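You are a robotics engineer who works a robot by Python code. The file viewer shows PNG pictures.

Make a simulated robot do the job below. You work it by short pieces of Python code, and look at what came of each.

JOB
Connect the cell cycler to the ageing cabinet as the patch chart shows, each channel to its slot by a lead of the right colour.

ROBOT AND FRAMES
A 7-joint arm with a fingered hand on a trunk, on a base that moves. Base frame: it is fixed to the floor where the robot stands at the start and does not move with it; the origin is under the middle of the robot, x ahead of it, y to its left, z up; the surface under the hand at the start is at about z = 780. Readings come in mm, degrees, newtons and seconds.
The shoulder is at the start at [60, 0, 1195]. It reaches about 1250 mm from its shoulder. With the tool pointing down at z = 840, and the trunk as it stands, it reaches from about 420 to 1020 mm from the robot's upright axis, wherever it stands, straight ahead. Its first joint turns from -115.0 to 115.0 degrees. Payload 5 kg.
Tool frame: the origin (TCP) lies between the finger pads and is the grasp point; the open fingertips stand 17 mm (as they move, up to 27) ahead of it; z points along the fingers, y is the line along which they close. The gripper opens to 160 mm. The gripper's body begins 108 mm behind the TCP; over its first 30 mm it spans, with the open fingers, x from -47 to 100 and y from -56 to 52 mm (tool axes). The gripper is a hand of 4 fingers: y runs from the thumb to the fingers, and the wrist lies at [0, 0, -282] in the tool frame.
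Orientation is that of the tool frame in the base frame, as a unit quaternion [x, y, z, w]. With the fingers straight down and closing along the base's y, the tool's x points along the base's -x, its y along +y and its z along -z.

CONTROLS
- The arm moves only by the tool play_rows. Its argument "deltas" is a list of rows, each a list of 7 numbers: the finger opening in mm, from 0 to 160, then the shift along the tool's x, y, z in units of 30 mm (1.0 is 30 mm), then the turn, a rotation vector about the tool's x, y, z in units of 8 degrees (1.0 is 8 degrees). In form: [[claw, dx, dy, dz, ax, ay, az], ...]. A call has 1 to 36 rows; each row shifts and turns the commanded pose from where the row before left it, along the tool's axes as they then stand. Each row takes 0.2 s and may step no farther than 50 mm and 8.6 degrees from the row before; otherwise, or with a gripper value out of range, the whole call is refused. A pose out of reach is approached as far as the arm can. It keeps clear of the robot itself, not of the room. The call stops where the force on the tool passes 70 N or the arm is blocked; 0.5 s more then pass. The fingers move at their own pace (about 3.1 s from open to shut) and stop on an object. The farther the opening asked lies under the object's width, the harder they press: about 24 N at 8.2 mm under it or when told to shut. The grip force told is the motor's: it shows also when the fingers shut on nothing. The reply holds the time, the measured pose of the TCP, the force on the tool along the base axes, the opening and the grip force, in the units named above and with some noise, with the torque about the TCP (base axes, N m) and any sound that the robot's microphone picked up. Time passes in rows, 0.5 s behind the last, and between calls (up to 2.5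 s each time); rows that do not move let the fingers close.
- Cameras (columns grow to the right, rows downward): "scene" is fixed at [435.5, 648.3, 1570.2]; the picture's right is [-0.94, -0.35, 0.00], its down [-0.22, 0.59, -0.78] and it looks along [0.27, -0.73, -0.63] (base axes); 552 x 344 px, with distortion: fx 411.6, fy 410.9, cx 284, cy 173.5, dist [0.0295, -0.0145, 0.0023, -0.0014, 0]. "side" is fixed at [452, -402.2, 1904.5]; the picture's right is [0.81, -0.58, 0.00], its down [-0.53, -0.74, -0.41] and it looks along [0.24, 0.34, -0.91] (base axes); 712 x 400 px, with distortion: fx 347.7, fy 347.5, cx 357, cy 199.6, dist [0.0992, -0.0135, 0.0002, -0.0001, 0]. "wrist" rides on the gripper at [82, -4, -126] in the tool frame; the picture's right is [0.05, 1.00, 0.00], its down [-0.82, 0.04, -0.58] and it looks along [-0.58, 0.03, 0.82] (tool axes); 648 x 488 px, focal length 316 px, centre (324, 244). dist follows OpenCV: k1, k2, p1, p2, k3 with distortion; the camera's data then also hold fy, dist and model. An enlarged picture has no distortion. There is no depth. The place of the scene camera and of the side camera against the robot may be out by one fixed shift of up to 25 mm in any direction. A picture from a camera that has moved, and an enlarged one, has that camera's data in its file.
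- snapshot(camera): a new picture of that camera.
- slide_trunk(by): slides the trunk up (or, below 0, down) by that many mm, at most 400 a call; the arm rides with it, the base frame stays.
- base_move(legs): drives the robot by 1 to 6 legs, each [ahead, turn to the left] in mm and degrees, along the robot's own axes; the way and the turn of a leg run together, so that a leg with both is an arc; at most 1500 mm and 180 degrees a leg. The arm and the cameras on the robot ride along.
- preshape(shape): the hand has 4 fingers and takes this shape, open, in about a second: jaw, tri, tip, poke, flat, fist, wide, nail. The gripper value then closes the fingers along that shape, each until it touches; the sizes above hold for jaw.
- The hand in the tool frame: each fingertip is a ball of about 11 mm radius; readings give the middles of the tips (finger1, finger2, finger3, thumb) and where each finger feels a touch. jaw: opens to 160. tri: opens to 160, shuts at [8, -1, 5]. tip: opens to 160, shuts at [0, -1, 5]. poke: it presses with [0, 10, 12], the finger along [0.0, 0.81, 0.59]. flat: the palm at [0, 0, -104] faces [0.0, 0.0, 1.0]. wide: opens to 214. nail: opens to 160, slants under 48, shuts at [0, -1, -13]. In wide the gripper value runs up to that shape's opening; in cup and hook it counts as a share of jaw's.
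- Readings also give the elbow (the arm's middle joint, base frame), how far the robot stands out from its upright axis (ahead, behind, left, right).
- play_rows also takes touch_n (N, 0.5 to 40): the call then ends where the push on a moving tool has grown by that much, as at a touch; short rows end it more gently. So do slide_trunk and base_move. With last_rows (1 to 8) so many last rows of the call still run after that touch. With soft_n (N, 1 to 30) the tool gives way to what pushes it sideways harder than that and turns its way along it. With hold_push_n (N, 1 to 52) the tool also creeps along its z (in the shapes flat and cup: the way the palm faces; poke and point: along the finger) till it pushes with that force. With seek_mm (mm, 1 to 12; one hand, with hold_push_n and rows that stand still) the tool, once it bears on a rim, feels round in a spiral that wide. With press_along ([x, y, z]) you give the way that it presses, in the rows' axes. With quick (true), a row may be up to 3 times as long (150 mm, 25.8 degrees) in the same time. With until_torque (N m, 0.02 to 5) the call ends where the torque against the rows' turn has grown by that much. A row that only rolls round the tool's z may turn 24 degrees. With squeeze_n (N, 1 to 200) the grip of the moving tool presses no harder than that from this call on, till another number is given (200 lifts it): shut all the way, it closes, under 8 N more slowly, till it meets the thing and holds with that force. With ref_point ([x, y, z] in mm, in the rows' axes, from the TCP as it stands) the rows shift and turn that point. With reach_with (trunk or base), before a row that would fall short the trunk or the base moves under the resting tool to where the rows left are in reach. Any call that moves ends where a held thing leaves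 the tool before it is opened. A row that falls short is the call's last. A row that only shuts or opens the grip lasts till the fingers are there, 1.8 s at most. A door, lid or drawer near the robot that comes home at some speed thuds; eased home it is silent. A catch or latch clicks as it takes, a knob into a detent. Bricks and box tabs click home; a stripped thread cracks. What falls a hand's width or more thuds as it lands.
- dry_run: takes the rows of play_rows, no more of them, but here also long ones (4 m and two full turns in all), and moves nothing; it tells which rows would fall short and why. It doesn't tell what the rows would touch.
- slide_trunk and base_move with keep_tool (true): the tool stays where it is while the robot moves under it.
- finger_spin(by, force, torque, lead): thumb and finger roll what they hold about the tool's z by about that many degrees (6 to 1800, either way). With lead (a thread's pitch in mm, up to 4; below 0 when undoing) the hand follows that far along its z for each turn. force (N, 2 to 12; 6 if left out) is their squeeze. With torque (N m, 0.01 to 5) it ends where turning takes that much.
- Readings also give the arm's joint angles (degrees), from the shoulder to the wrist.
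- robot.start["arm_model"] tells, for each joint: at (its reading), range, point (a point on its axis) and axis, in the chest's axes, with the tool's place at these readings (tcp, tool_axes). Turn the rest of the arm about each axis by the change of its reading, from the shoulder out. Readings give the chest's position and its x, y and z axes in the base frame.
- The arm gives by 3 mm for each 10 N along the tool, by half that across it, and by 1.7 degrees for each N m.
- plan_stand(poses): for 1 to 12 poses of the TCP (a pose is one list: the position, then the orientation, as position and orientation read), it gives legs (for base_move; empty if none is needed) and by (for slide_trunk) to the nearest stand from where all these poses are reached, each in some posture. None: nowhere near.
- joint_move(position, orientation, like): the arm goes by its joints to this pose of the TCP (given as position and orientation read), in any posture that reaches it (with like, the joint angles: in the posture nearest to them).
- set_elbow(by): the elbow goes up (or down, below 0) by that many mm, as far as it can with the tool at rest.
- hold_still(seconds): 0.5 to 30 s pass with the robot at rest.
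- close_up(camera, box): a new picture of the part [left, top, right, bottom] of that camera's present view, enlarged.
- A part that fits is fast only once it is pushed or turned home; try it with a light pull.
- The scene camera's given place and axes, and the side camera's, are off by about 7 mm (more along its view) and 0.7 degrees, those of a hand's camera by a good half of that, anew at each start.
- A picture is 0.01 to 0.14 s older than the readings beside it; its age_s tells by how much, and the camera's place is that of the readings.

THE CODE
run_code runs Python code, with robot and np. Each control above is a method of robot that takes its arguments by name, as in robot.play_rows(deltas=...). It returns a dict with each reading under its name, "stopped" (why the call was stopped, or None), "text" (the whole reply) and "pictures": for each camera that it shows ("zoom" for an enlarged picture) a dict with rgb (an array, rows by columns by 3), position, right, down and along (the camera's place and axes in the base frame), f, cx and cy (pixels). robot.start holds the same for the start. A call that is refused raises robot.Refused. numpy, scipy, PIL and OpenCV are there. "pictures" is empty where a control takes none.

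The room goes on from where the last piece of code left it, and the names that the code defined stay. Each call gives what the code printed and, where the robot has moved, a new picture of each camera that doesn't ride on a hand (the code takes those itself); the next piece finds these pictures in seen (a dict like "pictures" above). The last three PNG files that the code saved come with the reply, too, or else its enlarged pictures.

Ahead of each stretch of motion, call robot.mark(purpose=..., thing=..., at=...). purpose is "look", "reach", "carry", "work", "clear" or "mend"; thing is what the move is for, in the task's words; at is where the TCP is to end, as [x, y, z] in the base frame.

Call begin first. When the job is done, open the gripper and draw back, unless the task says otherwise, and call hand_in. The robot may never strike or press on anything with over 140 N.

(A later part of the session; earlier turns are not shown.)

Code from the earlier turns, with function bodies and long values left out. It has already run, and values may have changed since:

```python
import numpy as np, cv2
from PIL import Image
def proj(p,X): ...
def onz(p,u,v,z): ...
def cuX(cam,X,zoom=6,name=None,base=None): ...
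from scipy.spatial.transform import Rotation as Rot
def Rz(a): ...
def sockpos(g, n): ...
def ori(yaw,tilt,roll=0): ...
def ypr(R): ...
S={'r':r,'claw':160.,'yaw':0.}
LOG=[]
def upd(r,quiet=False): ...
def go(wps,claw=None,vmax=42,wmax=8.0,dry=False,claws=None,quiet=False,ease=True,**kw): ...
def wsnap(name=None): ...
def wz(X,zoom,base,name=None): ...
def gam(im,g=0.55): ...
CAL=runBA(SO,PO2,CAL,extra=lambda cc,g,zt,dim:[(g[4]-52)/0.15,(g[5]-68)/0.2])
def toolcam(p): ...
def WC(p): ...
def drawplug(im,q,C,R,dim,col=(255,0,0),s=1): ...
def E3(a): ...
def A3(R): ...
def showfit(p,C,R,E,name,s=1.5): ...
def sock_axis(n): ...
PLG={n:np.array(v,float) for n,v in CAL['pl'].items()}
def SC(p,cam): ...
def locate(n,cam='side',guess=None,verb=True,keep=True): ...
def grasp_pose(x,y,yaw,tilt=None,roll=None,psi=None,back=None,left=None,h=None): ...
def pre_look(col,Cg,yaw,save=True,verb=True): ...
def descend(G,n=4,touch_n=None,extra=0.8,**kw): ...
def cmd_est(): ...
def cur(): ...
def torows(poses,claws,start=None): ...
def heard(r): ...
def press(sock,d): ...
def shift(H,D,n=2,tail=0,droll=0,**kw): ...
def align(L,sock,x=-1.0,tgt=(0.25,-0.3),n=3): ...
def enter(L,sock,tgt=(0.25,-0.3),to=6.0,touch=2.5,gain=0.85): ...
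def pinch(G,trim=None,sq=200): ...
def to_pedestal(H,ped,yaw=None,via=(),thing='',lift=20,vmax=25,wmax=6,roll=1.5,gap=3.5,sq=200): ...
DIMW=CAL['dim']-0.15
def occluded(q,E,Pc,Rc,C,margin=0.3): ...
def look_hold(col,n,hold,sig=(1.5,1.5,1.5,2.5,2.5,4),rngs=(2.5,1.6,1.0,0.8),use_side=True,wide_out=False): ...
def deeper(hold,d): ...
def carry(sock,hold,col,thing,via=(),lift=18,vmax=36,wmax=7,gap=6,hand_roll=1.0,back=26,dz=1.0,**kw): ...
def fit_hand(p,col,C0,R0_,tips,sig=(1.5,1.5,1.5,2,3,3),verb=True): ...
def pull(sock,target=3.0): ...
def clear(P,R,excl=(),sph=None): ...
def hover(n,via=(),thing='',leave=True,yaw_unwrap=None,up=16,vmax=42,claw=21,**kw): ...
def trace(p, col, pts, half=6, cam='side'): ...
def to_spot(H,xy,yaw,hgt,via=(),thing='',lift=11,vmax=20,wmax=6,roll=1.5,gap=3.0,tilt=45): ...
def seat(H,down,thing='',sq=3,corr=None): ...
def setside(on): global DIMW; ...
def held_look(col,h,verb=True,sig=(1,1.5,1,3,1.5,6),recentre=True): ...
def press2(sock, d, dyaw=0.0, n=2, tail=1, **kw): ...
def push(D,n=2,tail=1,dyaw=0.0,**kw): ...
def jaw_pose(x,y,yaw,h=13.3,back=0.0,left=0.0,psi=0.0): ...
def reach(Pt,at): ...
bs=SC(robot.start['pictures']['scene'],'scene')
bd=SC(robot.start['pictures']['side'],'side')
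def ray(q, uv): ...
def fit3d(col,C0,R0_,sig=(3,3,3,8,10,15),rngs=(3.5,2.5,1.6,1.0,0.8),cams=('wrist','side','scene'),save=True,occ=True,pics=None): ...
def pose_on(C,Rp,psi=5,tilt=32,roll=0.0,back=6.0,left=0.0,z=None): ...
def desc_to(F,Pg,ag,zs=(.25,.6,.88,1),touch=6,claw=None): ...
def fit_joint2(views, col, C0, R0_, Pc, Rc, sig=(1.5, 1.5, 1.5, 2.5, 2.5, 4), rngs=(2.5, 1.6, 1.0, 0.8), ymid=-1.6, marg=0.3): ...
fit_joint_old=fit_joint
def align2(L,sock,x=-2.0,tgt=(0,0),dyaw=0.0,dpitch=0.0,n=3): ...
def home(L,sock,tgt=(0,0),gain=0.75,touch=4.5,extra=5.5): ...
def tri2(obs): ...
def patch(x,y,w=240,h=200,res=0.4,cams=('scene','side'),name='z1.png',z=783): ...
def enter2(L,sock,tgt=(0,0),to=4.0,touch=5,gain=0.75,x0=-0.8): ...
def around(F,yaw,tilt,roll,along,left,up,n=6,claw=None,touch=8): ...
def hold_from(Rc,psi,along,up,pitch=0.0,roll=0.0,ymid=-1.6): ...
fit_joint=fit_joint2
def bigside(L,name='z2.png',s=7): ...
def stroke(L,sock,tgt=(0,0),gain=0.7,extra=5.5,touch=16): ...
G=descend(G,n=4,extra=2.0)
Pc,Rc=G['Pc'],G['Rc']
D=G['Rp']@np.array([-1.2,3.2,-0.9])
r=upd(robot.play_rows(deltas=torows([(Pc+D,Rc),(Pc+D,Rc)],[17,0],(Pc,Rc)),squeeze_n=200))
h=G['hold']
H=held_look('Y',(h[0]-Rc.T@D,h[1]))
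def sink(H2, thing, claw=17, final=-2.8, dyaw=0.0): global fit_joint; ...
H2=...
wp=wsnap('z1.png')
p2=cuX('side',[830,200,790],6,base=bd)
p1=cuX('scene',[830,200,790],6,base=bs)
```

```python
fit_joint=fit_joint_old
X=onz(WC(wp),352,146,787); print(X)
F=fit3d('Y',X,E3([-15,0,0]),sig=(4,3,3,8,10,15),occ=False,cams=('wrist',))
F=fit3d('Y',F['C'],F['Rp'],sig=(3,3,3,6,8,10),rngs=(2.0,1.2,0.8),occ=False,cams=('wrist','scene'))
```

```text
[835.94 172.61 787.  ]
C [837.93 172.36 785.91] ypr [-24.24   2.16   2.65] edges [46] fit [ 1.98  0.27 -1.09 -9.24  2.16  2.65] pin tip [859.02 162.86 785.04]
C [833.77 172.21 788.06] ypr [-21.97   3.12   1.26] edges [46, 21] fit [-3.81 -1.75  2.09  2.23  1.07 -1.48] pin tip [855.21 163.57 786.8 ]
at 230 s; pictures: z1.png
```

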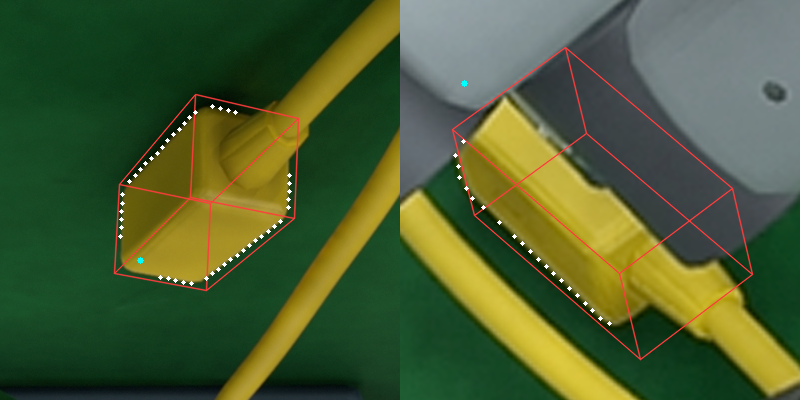

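```python
PLG['Y1a']=np.array([834.5,172.2,-22.5])
Pg,ag=grasp_pose(*PLG['Y1a'],psi=3,tilt=42,left=-0.5,back=6.0,roll=-0.3)
robot.mark(purpose='mend',thing='fallen yellow plug: pick it up again',at=[float(x) for x in Pg])
f=Rz(ag[0])[:,0]
r=go([[*(Pg+[0,0,14]-2*f),*ag]],claw=21,vmax=12,wmax=5)
G=pre_look('Y',[834.5,172.2,786.5],-22.5); G['kw']=dict(psi=3,tilt=42,left=0.0,back=6.5,roll=-0.3); G['n']='Y1a'
G=descend(G,n=3,extra=1.4)
```

```text
t 231.7 P [822.7 175.5 813.9] ypr [-19.65  41.75  -0.15] F [0.1, -0.3, -0.1] M [0.03, 0.03, 0.01] w 21.2 g 0.1 stop None
pinch vs plug centre (along, left, up) [-10.9   -2.41  23.2 ] ball height 29.6 psi 4.7 tilt, roll [41.78 -0.23] n 42 C [836.99 172.16 786.24]
t 233.0 P [829.8 175.7 800. ] ypr [-21.07  42.14  -0.16] F [0.0, -1.4, 2.6] M [0.26, -0.03, 0.0] w 21.2 g 0.1 stop None
shift [  4.9    0.51 -16.34] touch [[35.6, 124.2, -7.1], None, None, None]
pinch vs plug centre (along, left, up) [-6.22 -0.32  8.91] ball height 15.3 psi 5.8 tilt, roll [42.07 -0.24] n 41 C [838.03 170.27 785.82]
at 233 s; pictures: scene, side, z1.png
```

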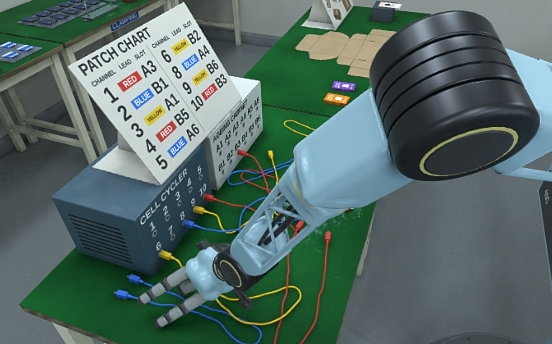

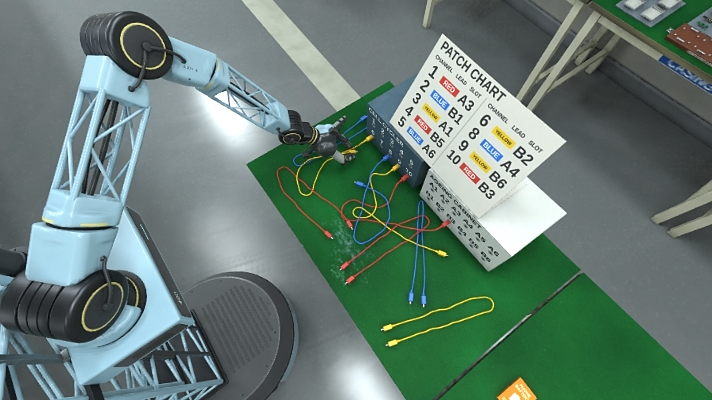

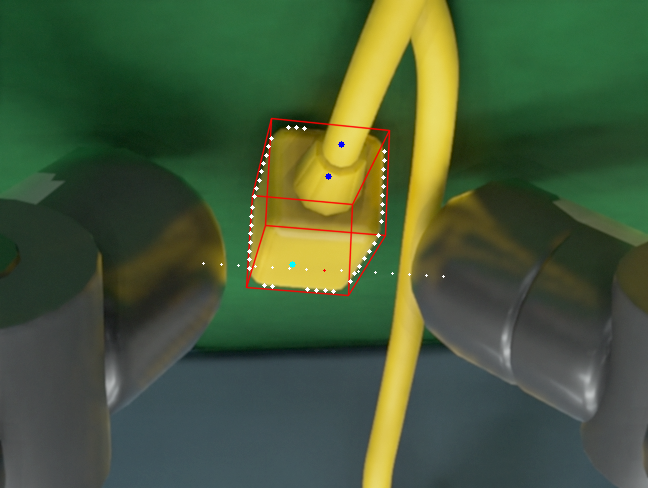

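```python
H=pinch(G,trim=[-0.5,1.6,-1.1],sq=10)
def rear(H,pitch=38,back=12,n=5):
    # tip the edge-held plug nose-down about its pin tip, sliding it back so that the cord arches
    Pc,Rc=H['Pc'],H['Rc']; yw=A3(H['Rp'])[0]; f,lf=Rz(yw)[:,0],Rz(yw)[:,1]; C=H['C']; ps=[]
    for i in range(n):
        k=(i+1)/n; p=np.radians(pitch*k); Q=Rot.from_rotvec(lf*p).as_matrix()
        hc=max(6.35*np.cos(p)+13.15*np.sin(p),2.3+21*np.sin(p))+1.2      # centre height with nose or pin just clear
        Cn=C+[0,0,hc-6.35]-f*back*k
        ps.append((Cn+Q@(Pc-C),Q@Rc))
    return upd(robot.play_rows(deltas=torows(ps,[0]*n,(Pc,Rc))))
if max(H['off'])<2.7:
    r=rear(H); print(r['fingertips'],r.get('touch'))
    if not r['stopped']:
        H2=held_look('Y',H['hold'],recentre=False,sig=(1,1,1.5,3,5,4)); Image.fromarray(np.hstack([H['im'],H2['im']])).save('z1.png')
        p1=cuX('scene',[820,175,795],6,base=bs); Image.fromarray(cv2.resize(p1['rgb'],None,fx=1.6,fy=1.6,interpolation=cv2.INTER_CUBIC)).save('z3.png')
        p2=cuX('side',[820,175,795],6,base=bd); Image.fromarray(cv2.resize(p2['rgb'],None,fx=1.4,fy=1.4,interpolation=cv2.INTER_CUBIC)).save('z2.png')
```

```text
t 234.8 P [830.6 178.5 798.9] ypr [-21.4   42.18  -0.4 ] F [-0.1, -1.5, 8.6] M [0.04, -0.04, 0.03] w 4.8 g 9.7 stop None
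[[30.0, 123.2, -15.0], [0.8, 10.9, 7.0], [-29.8, 121.7, -12.3], [0.4, -21.1, 5.6]] [[36.6, 124.1, -8.2], [1.3, 2.8, 7.5], None, [4.0, -17.2, 13.0]]
held: pinch vs plug [-6.69  3.    8.35] plug ypr [-25.76   0.37  -1.61] psi 4.5 edge offsets thumb/finger 1.85 2.14 n 21
t 236.5 P [826.2 177.6 810.3] ypr [-21.84   4.11   2.31] F [-0.2, 0.4, 0.9] M [0.0, -0.03, -0.01] w 4.8 g 4.9 stop None
[[29.8, 95.3, 3.9], [-0.2, 11.3, 7.0], [-30.2, 94.0, 4.8], [-0.1, -18.9, 5.9]] [None, [1.2, 4.6, 7.5], None, [0.8, -9.1, 6.6]]
held: pinch vs plug [-6.65  2.08  8.63] plug ypr [-27.08  37.24  -3.31] psi 5.3 edge offsets thumb/finger 1.61 2.94 n 24
at 237 s; pictures: scene, side, z1.png, z3.png, z2.png
```

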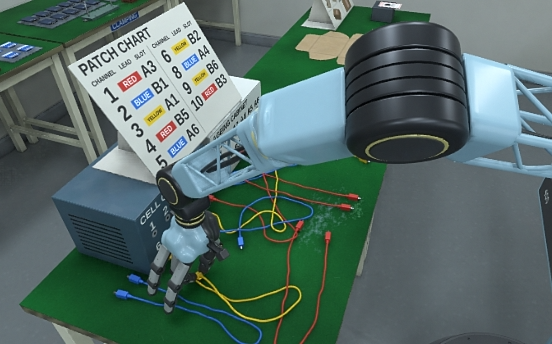

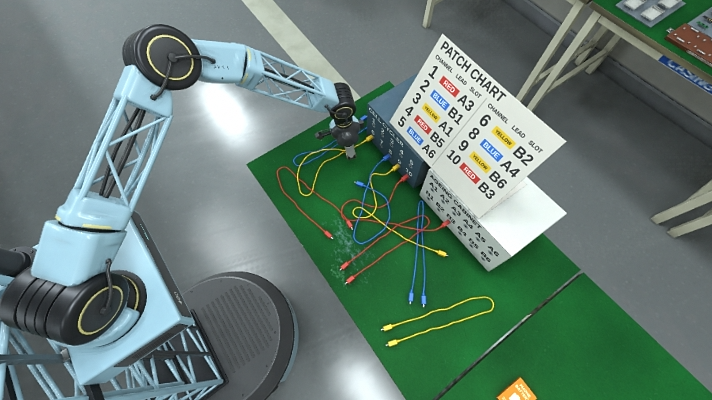

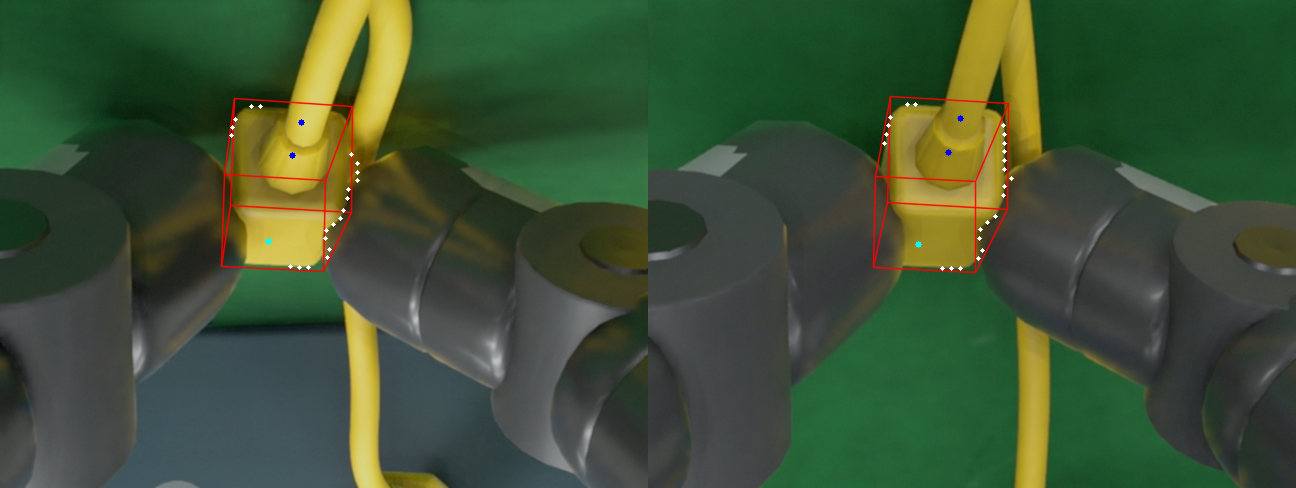

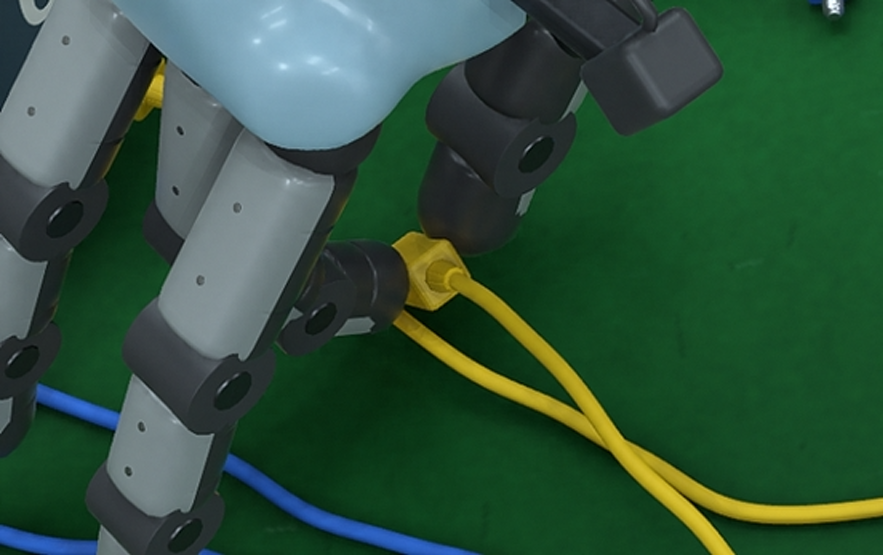

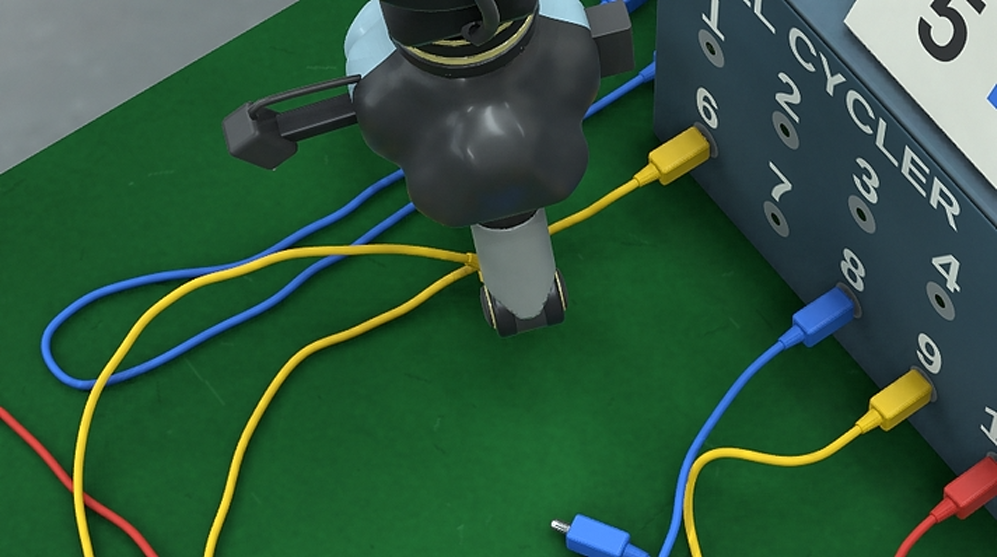

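```python
r=upd(robot.play_rows(deltas=[[21,0,0,0,0,0,0]])); S['claw']=21; print(r['fingertips'],r.get('touch'))
wp=wsnap(); a1=wz(H2['C'],3,wp); p1=cuX('scene',[825,175,795],6,base=bs)
Image.fromarray(np.hstack([gam(a1['rgb'],.7),cv2.resize(p1['rgb'],(783,488),interpolation=cv2.INTER_CUBIC)])).save('z2.png')
```

```text
t 237.6 P [826.5 177.5 810.3] ypr [-21.83   4.2    2.44] F [-0.3, 0.4, 0.0] M [-0.02, -0.01, 0.0] w 21.3 g 0.1 stop None
[[30.1, 124.8, -15.3], [0.2, 22.3, 5.3], [-30.6, 123.9, -13.9], [0.3, -23.2, 4.3]] None
at 238 s; pictures: scene, side, z2.png
```

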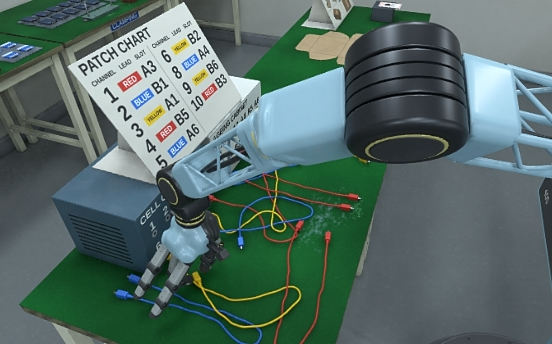

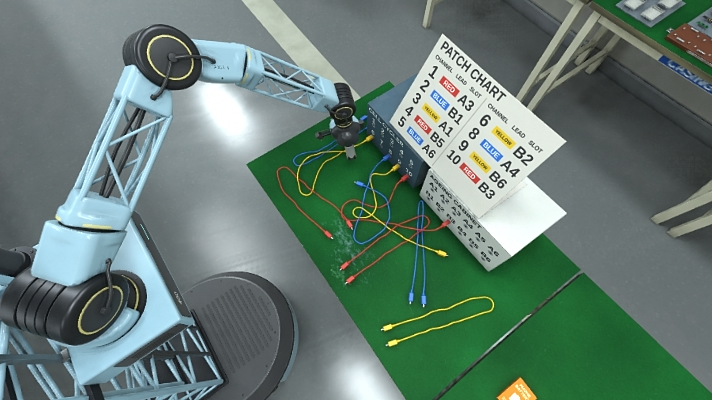

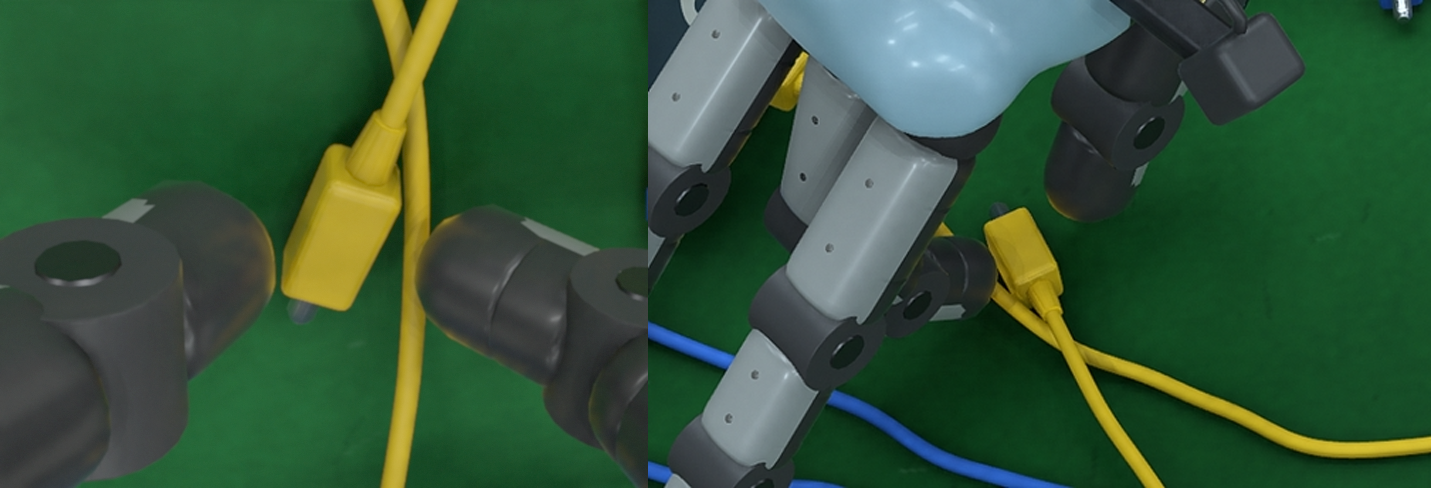

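```python
X=onz(WC(a1),338,235,788); print(X)
F=fit3d('Y',X,E3([-40,5,0]),sig=(4,3,3,8,10,15),occ=False,cams=('wrist','scene'))
```

```text
[830.1  177.04 788.  ]
C [829.41 177.46 787.6 ] ypr [-39.36   4.79   0.92] edges [49, 41] fit [-0.77 -0.12 -0.47  0.64 -0.21  0.86] pin tip [847.24 162.83 785.67]
at 238 s; pictures: z1.png
```

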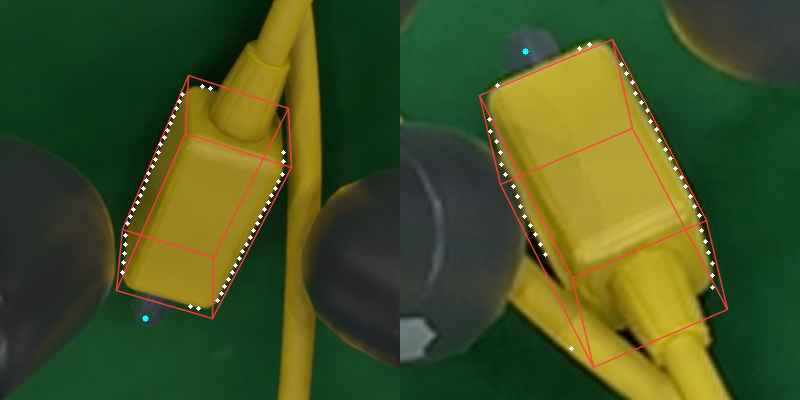

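```python
Pg,ag=pose_on(F['C'],F['Rp'],psi=4,tilt=38,roll=0.0,back=6.0,left=0.3,z=795.5); print(Pg,ag,clear(Pg,ori(*ag),['Y1a']))
r=go([[*(Pg+[0,0,7]),ag[0]+3,32,0.5],[*Pg,*ag]],vmax=8,wmax=8,ease=False,touch_n=8); print(r['fingertips'],r.get('touch'))
F=fit3d('Y',F['C'],F['Rp'],sig=(1.5,1.5,1.5,3,2,3),occ=False,cams=('wrist',))
pin=F['Pc']+F['Rc']@[0,-1.2,5]; print('pinch vs plug',F['Rp'].T@(pin-F['C']))
```

```text
[823.56 183.76 799.44] [-35.36  38.     0.  ] [(44.8, 'Bl1a', 7), (54.0, '6', 3), (57.1, 'Bl1b', 7)]
t 239.2 P [823.7 185.2 800.2] ypr [-35.43  37.83   0.08] F [-0.5, -1.2, 0.1] M [0.03, 0.03, 0.04] w 21.4 g 0.1 stop None
[[30.1, 124.8, -15.3], [0.2, 22.3, 5.3], [-30.6, 123.9, -13.9], [0.3, -23.2, 4.3]] None
C [830.6  177.42 787.7 ] ypr [-38.83   3.68   0.41] edges [33] fit [ 0.94  0.73  0.17  0.54 -1.1  -0.56] pin tip [848.6  162.93 786.21]
pinch vs plug [-6.53  1.59  7.4 ]
at 239 s; pictures: scene, side, z1.png
```

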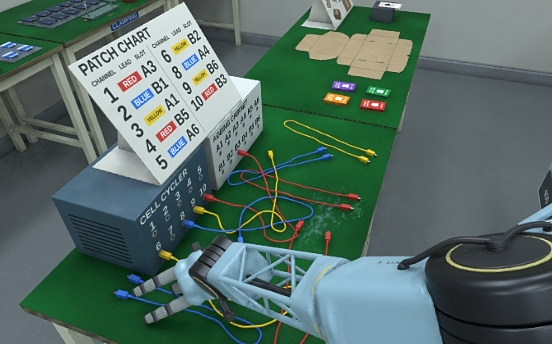

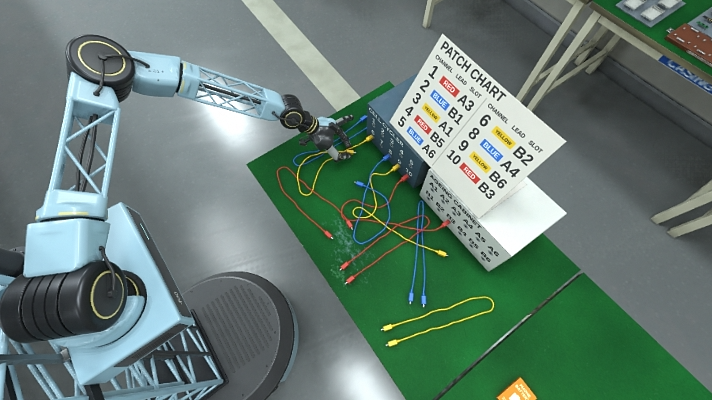

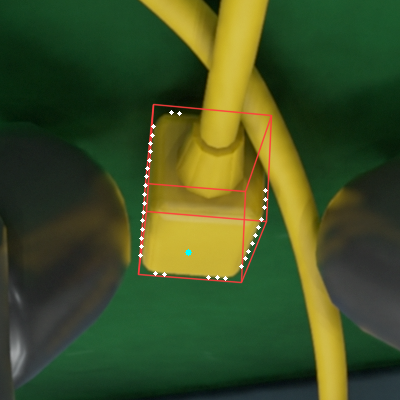

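```python
def close_on(F,trim,sq=10,col=None):
    Pc,Rc=F['Pc'],F['Rc']; D=F['Rp']@np.array(trim,float); rows=torows([(Pc+D,Rc)],[S['claw']],(Pc,Rc)) if np.linalg.norm(D)>0.3 else []
    r=upd(robot.play_rows(deltas=rows+[[0,0,0,0,0,0,0]],squeeze_n=sq)); S['claw']=0; print(r['fingertips'],r.get('touch'))
    ft=np.array(r['fingertips']); ym=(ft[1,1]+ft[3,1])/2
    h=F['hold']; c=h[0]-Rc.T@D; c=c+[0,ym-(c+h[1][:,0]*(-7.0))[1],0]
    H=held_look(F['col'],(c,h[1]),recentre=False); Image.fromarray(np.hstack([H['im'],H['raw']])).save('z1.png'); return H
def to_rest(H,xy,yaw,via=(),thing='',lift=16,vmax=28,wmax=7,roll=2.0,gap=3.0):
    # plug (heading yaw, level) to just over the lying plug at xy
    P,R,a=cur(); hold=H['hold']; Rt=E3([yaw,0,0])@hold[1].T; at=ypr(Rt); at[2]=roll; at[0]+=360*round((yaw-at[0])/360); Rt=ori(*at)
    c=hold[0]+hold[1][:,0]*(-5.5); Pt=np.array([xy[0],xy[1],CAL['zt']+18.3+gap])-Rt@c
    wps=[[*(P+[0,0,lift]),*a]]+[list(x) for x in via]+[[*(Pt+[0,0,7]),*at],[*Pt,*at]]
    txt,nr=go(wps,dry=True,vmax=vmax,wmax=wmax)
    if not txt.startswith('every row'): print(txt); return None
    robot.mark(purpose='carry',thing=thing,at=[float(x) for x in Pt])
    r=go(wps,vmax=vmax,wmax=wmax); print(nr,Pt,r['fingertips'],r.get('touch'))
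    if r['stopped']: return None
    H2=held_look(H['col'],hold,recentre=False,sig=(0.7,0.7,0.9,2,2,3))
    H2['pt']=H2['C']+H2['Rp'][:,0]*(-5.5); H2['xy']=np.array(xy,float); print('pinch point',H2['pt'],'error',H2['pt'][:2]-xy); return H2
def sink(H2,thing,claw=17,final=-2.8,dyaw=0.0,tilt=45,roll=1.5):
    Pc,Rc=H2['Pc'],H2['Rc']; e=H2['xy']-H2['pt'][:2]; o=float(np.mean(H2['off'])); a=ypr(Rc); pin=Pc+Rc@[0,-1.2,5]
    mid=Rc@[0,(S['r']['fingertips'][1][1]+S['r']['fingertips'][3][1])/2+1.2,0]      # where the plug sits between the pads
    z0=CAL['zt']+25.4+o+0.2; z1=CAL['zt']+25.4+final; da=np.array([dyaw,tilt-a[1],roll-a[2]])
    robot.mark(purpose='work',thing=thing,at=[float(x) for x in Pc+[e[0],e[1],z1-pin[2]]])
    ps=[]
    for z,k in (((pin[2]+z0)/2,0),(z0,0),(z0-0.8,0.15),((z0+z1)/2-0.6,.6),(z1,1)):
        R=ori(*(a+da*k)); ps.append((np.array([pin[0]+e[0],pin[1]+e[1],z])+min(1,2*k)*mid*[1,1,0]-R@[0,-1.2,5],R))
    r=upd(robot.play_rows(deltas=torows(ps,[0,0,claw,claw,claw],(Pc,Rc)))); S['claw']=claw; print(r['fingertips'],r.get('touch'))
    C=H2['C']+[e[0],e[1],0]; C[2]=CAL['zt']+18.3
    F=fit3d(H2['col'],C,E3([A3(H2['Rp'])[0],0,0]),sig=(2,2,1.5,8,4,5),occ=False,cams=('wrist',))
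    pin=F['Pc']+F['Rc']@[0,-1.2,5]; F['d']=F['Rp'].T@(pin-F['C']); F['psi']=(ypr(F['Rc'])[0]-A3(F['Rp'])[0]+180)%360-180
    print('pinch vs plug',F['d'],'psi',round(F['psi'],1)); return F
def fit3d(col,C0,R0_,sig=(3,3,3,8,10,15),rngs=(3.5,2.5,1.6,1.0,0.8),cams=('wrist','side','scene'),save=True,occ=False):
    wp=wsnap(); Pc,Rc=toolcam(wp); C0=np.array(C0,float); views=[]; P_=[]
    for cam in cams:
        if cam=='wrist': p=wz(C0,4,wp); q=WC(p); q['cam']='wrist'; views.append((q,DIMW,0.2))
        else: p=cuX(cam,C0,6,base=bd if cam=='side' else bs); q=SC(p,cam); views.append((q,CAL['dim'],0.45))
        P_.append(p)
    C,Rp,Es,v,sd=fit_joint_old(views,col,C0,R0_,Pc if occ else Pc+[0,0,900],Rc,sig,rngs)
    print('C',C,'ypr',A3(Rp),'edges',[len(E) for E in Es],'fit',v)
    ims=[]
    for cam,p,(q,_,_),E in zip(cams,P_,views,Es):
        s=1 if cam=='wrist' else 4
        im=cv2.resize(gam(p['rgb'],.75),None,fx=s,fy=s,interpolation=cv2.INTER_CUBIC); raw=im.copy(); drawplug(im,q,C,Rp,CAL['dim'],col=(255,60,60),s=s)
        for e in E: cv2.circle(im,tuple(np.round(e*s+(s-1)/2).astype(int).tolist()),2,(255,255,255),-1)
        u,v_=(proj(q,C)*s).astype(int); u=min(max(u,200),im.shape[1]-200); v_=min(max(v_,200),im.shape[0]-200); ims.append(im[v_-200:v_+200,u-200:u+200])
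        if cam=='wrist': ims.append(raw[v_-200:v_+200,u-200:u+200])
    if save: Image.fromarray(np.hstack(ims)).save('z1.png')
    return dict(C=C,Rp=Rp,Pc=Pc,Rc=Rc,col=col,hold=(Rc.T@(C-Pc),Rc.T@Rp),im=ims[0])
fit_joint=fit_joint2
H=close_on(F,[0,0,-0.8],sq=10)
if max(H['off'])<2.6:
    H2=to_rest(H,PLG['Bl2a'][:2],-52,via=[[812,125,826,-42,39,1.5]],thing='yellow plug onto a rest for a deeper grip')
    if H2: F=sink(H2,'yellow plug: deeper grip on the rest')
```

```text
t 241.4 P [824.3 185.9 801. ] ypr [-35.41  37.83   0.46] F [0.6, 1.2, 3.1] M [0.29, -0.09, -0.02] w 3.4 g 10.1 stop None
[[30.5, 116.0, -7.8], [-0.5, 10.9, 8.8], [-30.1, 109.7, -3.1], [0.2, -20.6, 3.4]] [[36.1, 115.6, -0.3], [1.0, 1.9, 7.0], None, [-0.2, -11.5, 5.9]]
held: pinch vs plug [-6.52  5.16  6.02] plug ypr [-38.58   4.48   7.82] psi 3.2 edge offsets thumb/finger 0.52 -1.19 n 20
t 244.1 P [781.7  50.5 813.5] ypr [-48.86  41.86   1.99] F [-1.1, 0.4, -0.2] M [0.0, -0.04, -0.02] w 3.4 g 4.5 stop None
8 [782.04  50.69 813.  ] [[30.1, 102.2, 0.9], [0.4, 10.5, 7.9], [-29.7, 103.0, 0.3], [0.2, -21.1, 5.2]] [None, [0.7, 3.4, 7.2], None, [-0.1, -10.0, 6.4]]
held: pinch vs plug [-6.34  4.94  6.48] plug ypr [-52.43  -0.72   7.6 ] psi 3.6 edge offsets thumb/finger 0.79 -0.55 n 22
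pinch point [778.83  42.73 801.42] error [-1.97 -1.46]
t 245.5 P [780.1  48.9 808.6] ypr [-48.8   44.96   1.76] F [-0.1, -0.1, 0.3] M [0.02, -0.02, -0.03] w 20.0 g 0.1 stop None
[[30.4, 110.4, -4.0], [-0.1, 17.7, 6.5], [-30.2, 111.8, -5.4], [0.7, -26.4, 3.8]] None
C [780.13  36.33 799.48] ypr [-79.75   0.13   0.78] edges [42] fit [  0.32  -5.32   0.04 -27.32   0.13   0.78]
pinch vs plug [-8.1   2.67  3.32] psi 31.0
at 245 s; pictures: scene, side, z1.png
```

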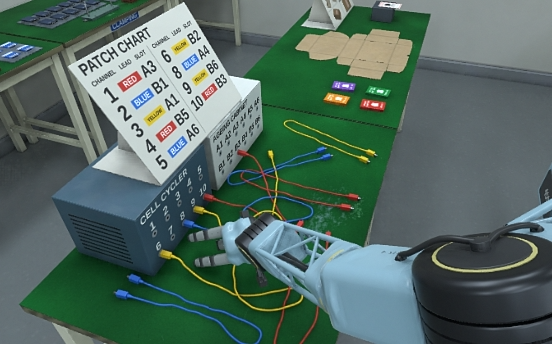

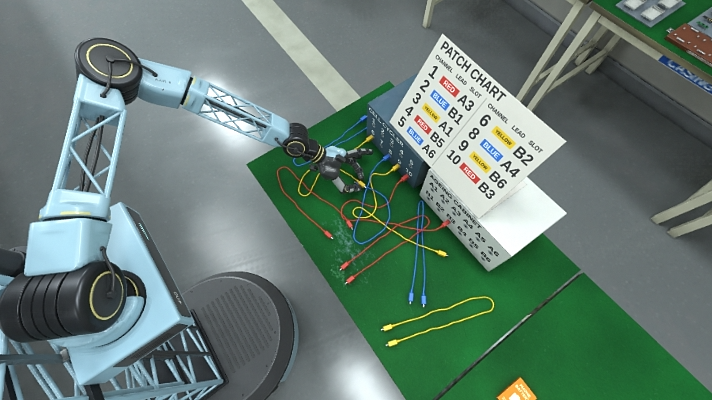

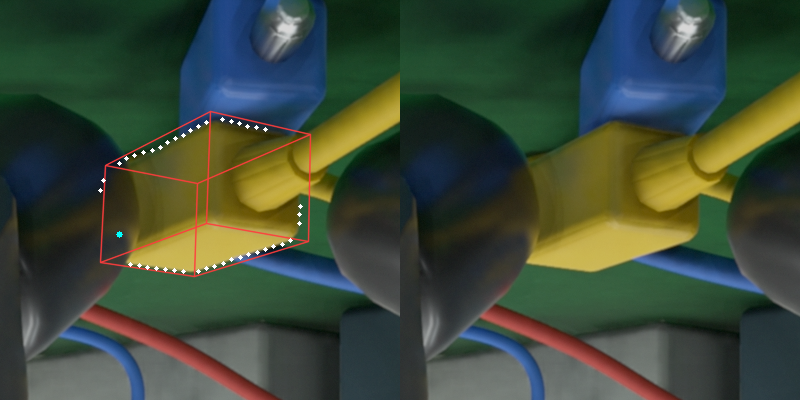

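```python
print(reach(F['Pc'],[-77,45,2.5])[:200])
r=around(F,-77,45,2.5,-6.5,1.8,3.4,n=4)
F=fit3d('Y',F['C'],F['Rp'],sig=(2,2,1.5,8,4,5),cams=('wrist',))
pin=F['Pc']+F['Rc']@[0,-1.2,5]; print('pinch vs plug',F['Rp'].T@(pin-F['C']))
```

```text
every row is in reach
fingertips at the last pose, as now bent (base frame): [[884.0, 97.0, 791.0], [799.0, 48.0, 801.0], [892.0, 56.0, 834.0], [755.0, 40.0, 801.0]]
t 246.8 P [782.1  48.8 807.1] ypr [-77.04  44.94   2.21] F [-0.6, -0.3, -1.2] M [0.02, -0.01, 0.0] w 18.4 g 0.0 stop None
[[30.5, 124.8, -15.7], [-0.5, 19.4, 6.1], [-29.4, 121.7, -12.5], [-0.4, -20.8, 4.2]] None
C [782.25  35.28 799.06] ypr [-78.85  -1.34  -0.42] edges [37] fit [ 1.42  1.9  -0.44  0.92 -1.46 -1.2 ]
pinch vs plug [-8.91  0.27  4.07]
at 247 s; pictures: scene, side, z1.png
```

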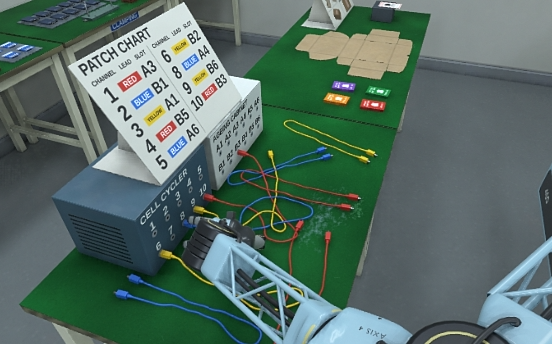

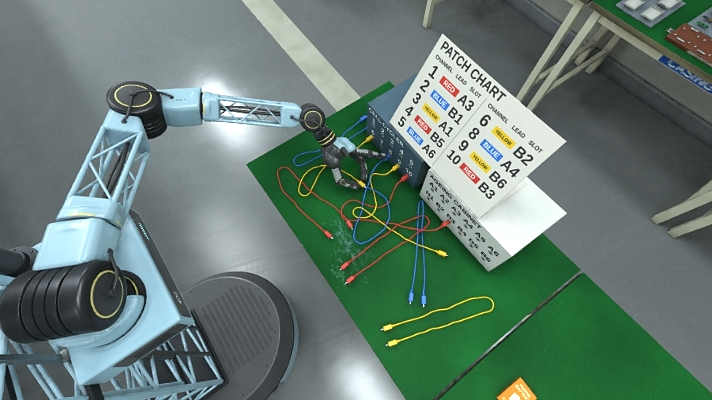

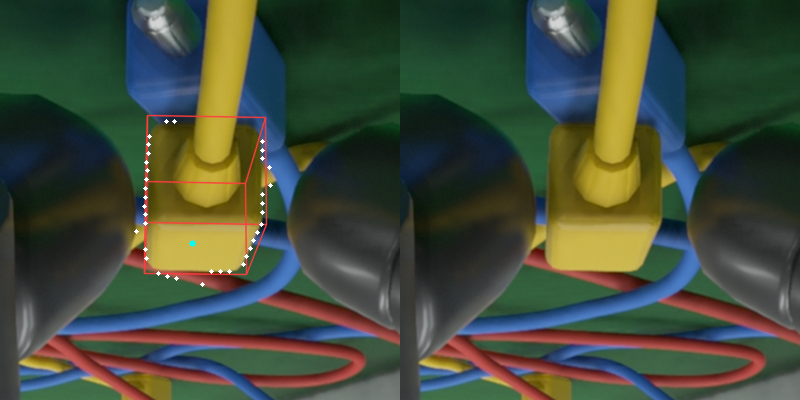

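```python
def firm(F,dyaw=0.0,trim=(0,0,0),dtilt=0.0,droll=0.0):
    Pc,Rc=F['Pc'],F['Rc']; pin=Pc+Rc@[0,-1.2,5]; a=ypr(Rc); D=F['Rp']@np.array(trim,float); ps=[]; cl=[]
    n=int(np.ceil(max(abs(dyaw),abs(dtilt))/7.5)) if (abs(dyaw)>0.5 or abs(dtilt)>0.5 or np.linalg.norm(D)>0.4) else 0
    R=Rc; P=Pc
    for i in range(n):
        k=(i+1)/n; R=ori(*(a+k*np.array([dyaw,dtilt,droll]))); P=pin+k*D-R@[0,-1.2,5]; ps.append((P,R)); cl.append(S['claw'])
    ps.append((P,R)); cl.append(0)
    r=upd(robot.play_rows(deltas=torows(ps,cl,(Pc,Rc)),squeeze_n=200)); S['claw']=0; print(r['fingertips'],r.get('touch'))
    d=F['Rp'].T@(pin+D-F['C']); psi=(ypr(R)[0]-A3(F['Rp'])[0]+180)%360-180; ft=np.array(r['fingertips'])
    hold=hold_from(R,psi*0.75,d[0]+1.2,d[2],A3(F['Rp'])[1]*0.5,ypr(R)[2]*0.7,ymid=(ft[1,1]+ft[3,1])/2-0.5)
    wp=wsnap(); Pc,Rc=toolcam(wp); a1=wz(Pc+Rc@[0,0,8],4,wp); im=showfit(a1,Pc+Rc@hold[0],Rc@hold[1],[],None,s=1)
    Image.fromarray(np.hstack([im,gam(a1['rgb'],.7)])).save('z2.png'); return hold
hold=firm(F,dyaw=6,trim=(1.2,0,-0.7))
L=carry('B2',hold,'Y','yellow plug to slot B2',via=[[785,38,846,-45,45,1.5],[790,-25,858,-15,45,1],[803,-130,858,2,45,1],[850,-200,848,5,45,1]],lift=22,gap=7,back=20,vmax=34,sig=(2,2,2,3,3,4))
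```

```text
t 248.3 P [782.3  47.  806.7] ypr [-71.4   45.     2.18] F [0.1, -0.3, 1.3] M [-0.03, -0.02, 0.01] w 11.5 g 24.4 stop None
[[30.1, 110.6, -5.3], [-0.2, 13.6, 5.1], [-29.9, 110.7, -2.7], [-0.3, -14.9, 3.7]] [None, [-0.7, 7.2, 4.0], None, [0.6, -6.3, 4.2]]
rows 18 target [ 889.76 -205.17  830.96] [ 6.12 44.04  1.  ]
t 252.7 P [ 891.1 -203.7  833.2] ypr [ 6.31 43.93  0.92] F [0.4, 0.4, 0.5] M [0.01, -0.01, 0.01] w 11.1 g 23.6 stop None
[[29.8, 94.8, 3.7], [-0.2, 13.6, 5.1], [-29.2, 102.0, 2.5], [-0.3, -14.9, 3.7]] [None, [-0.8, 7.0, 3.9], None, [-0.8, -5.9, 4.3]]
sockets ['A1', 'A2', 'B4'] ['A1', 'A2', 'A3', 'A4', 'A5', 'B1', 'B2', 'B4'] edges [9, 21] fit [-0.27  0.36  1.27  4.34  0.46 -0.6 ]
plug ypr [ 4.9   0.32 -0.5 ] hand [ 6.29 44.16  0.82] pinch vs plug [-6.24 -0.76  2.03] TIP-SOCKET [-7.19  2.95  4.56] sd 0.38 0.20
at 254 s; pictures: scene, side, z2.png, z1.png
```

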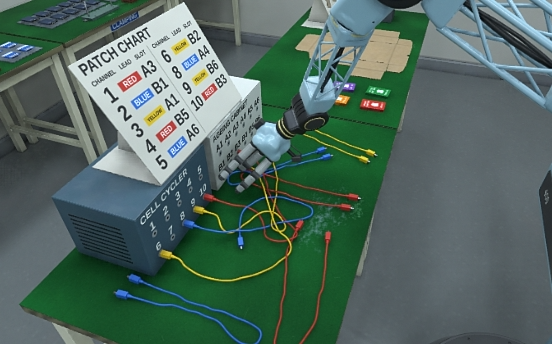

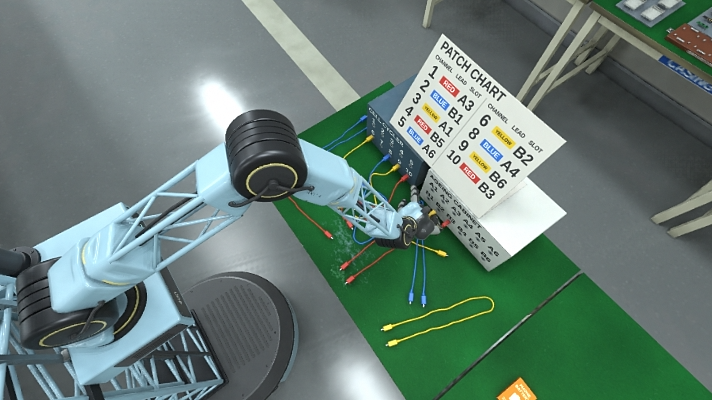

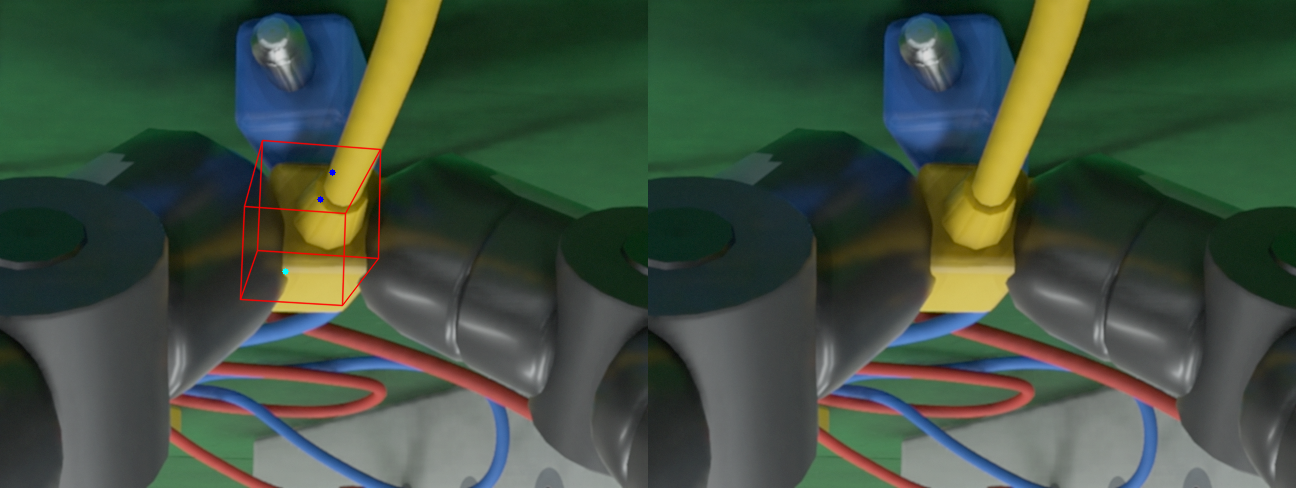

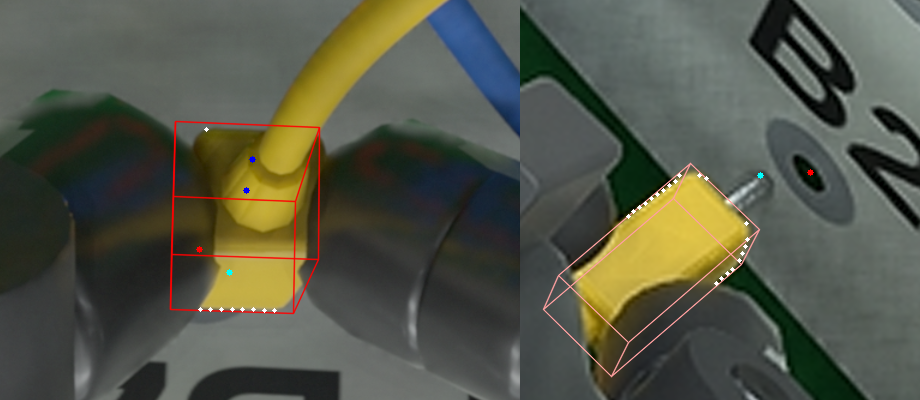

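```python
TG=(0.35,0.3); SG2=dict(sig=(1.2,1.2,1.2,1.2,2,2),rngs=(1.6,1.2,0.8,0.7))
robot.mark(purpose='work',thing='yellow plug into slot B2',at=[float(x) for x in L['Pc']+[16,-2.6,-4.3]])
r=align2(L,'B2',x=-3.0,tgt=TG,n=2)
L=look_hold('Y','B2',L['hold'],**SG2); bigside(L)
```

```text
t 254.7 P [ 893.6 -206.5  828.1] ypr [ 6.31 44.19  0.91] F [0.3, -0.5, -0.2] M [0.04, 0.02, -0.01] w 11.1 g 24.1 stop None
sockets ['A1', 'A2', 'B4'] ['A1', 'A2', 'A3', 'A4', 'A5', 'B1', 'B2', 'B4'] edges [9, 20] fit [-0.17 -0.08  0.3   0.34 -0.44 -0.07]
plug ypr [ 5.28 -0.16 -0.55] hand [ 6.33 44.19  0.83] pinch vs plug [-6.07 -0.65  1.78] TIP-SOCKET [-2.93  0.73 -0.62] sd 0.30 0.19
at 256 s; pictures: scene, side, z1.png, z2.png
```

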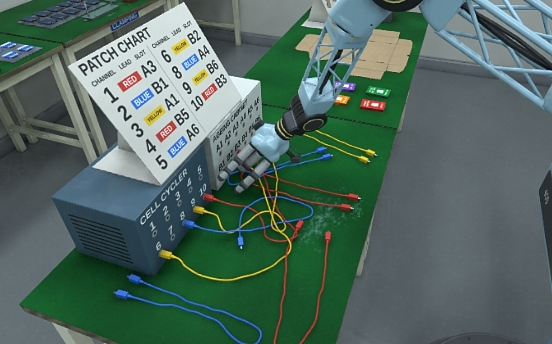

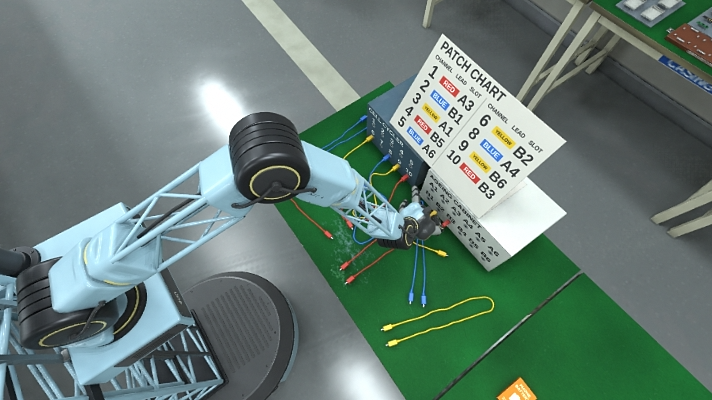

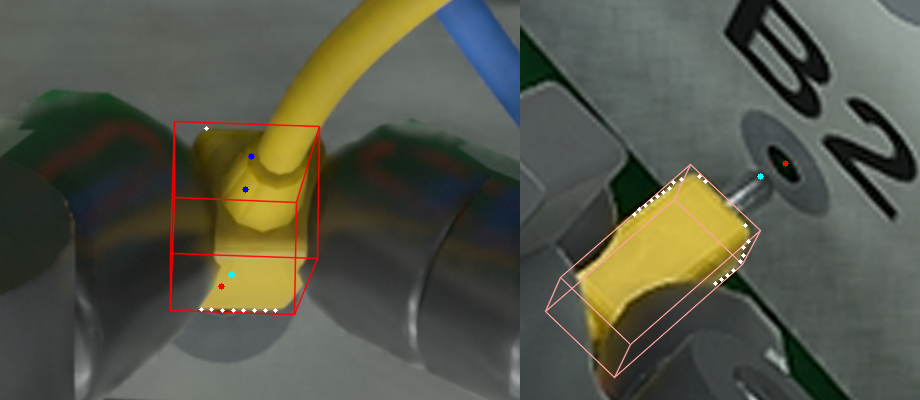

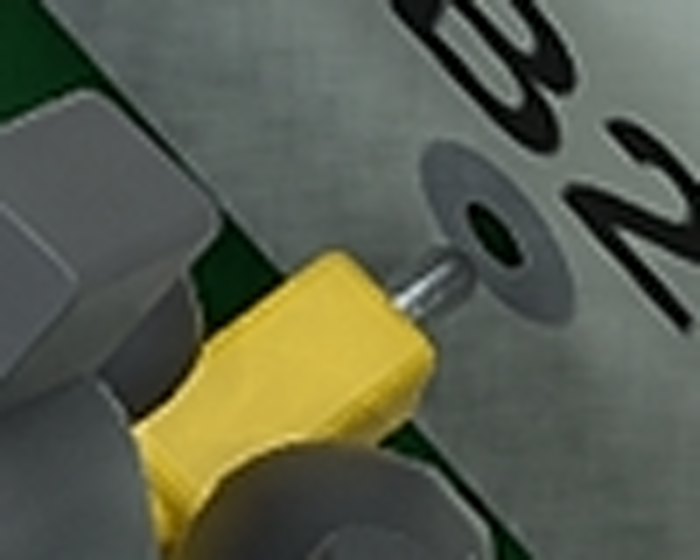

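```python
def stroke(L,sock,tgt=(0,0),gain=0.7,extra=5.5,touch=16,dyaw=0.0):
    S0=sockpos(CAL['g'],sock); Ax=Rz(sock_axis(sock)); Pc,Rc,tip=L['Pc'],L['Rc'],L['tip']
    e=Ax.T@(tip-S0); de=(np.array(tgt)-e[1:])*gain; de[np.abs(de)<0.2]=0
    x0=min(-1.2,e[0]+2.0); xs=[x0]+list(np.arange(x0+1.4,4.0,1.4)); xs+=list(np.linspace(xs[-1],9.5+extra,7)[1:]); xs+=[xs[-1]]
    Q=Rz(dyaw); ps=[(tip+Q@(Pc-tip)+Ax@np.array([x-e[0],*de]),Q@Rc) for x in xs]
    r=upd(robot.play_rows(deltas=torows(ps,[0]*len(ps),(Pc,Rc)),touch_n=touch)); print(heard(r),r.get('touch')); return r
r=stroke(L,'B2',tgt=TG,dyaw=-1.2)
if heard(r): print('pull',pull('B2',4.5))
L2=look_hold('Y','B2',L['hold'],**SG2)
```

```text
t 260.6 P [ 907.2 -206.9  827.6] ypr [ 5.28 44.02  0.83] F [-11.2, 2.4, 3.1] M [0.05, 0.04, 0.11] w 11.1 g 24.1 stop None
['heard: snap'] [None, [0.0, 7.4, 4.9], None, [-0.3, -4.8, 3.2]]
t 261.6 P [ 906.3 -207.4  825.8] ypr [ 5.24 44.13  0.72] F [2.6, 1.7, 1.5] M [0.05, -0.05, 0.02] w 10.9 g 23.6 stop None
[] [2.78, 1.32, 1.82] [None, [0.0, 7.1, 5.4], None, [0.3, -6.1, 4.3]]
pull 2.78
sockets ['A1', 'A2', 'B4'] ['A1', 'A2', 'A3', 'A4', 'A5', 'B1', 'B4'] edges [8, 21] fit [ 0.01  0.34  0.89  1.15 -0.14 -0.02]
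plug ypr [ 5.43 -0.32 -0.57] hand [ 5.34 44.23  0.84] pinch vs plug [-6.09 -0.87  0.9 ] TIP-SOCKET [8.95 0.88 0.04] sd 0.30 0.41
at 262 s; pictures: scene, side, z1.png
```

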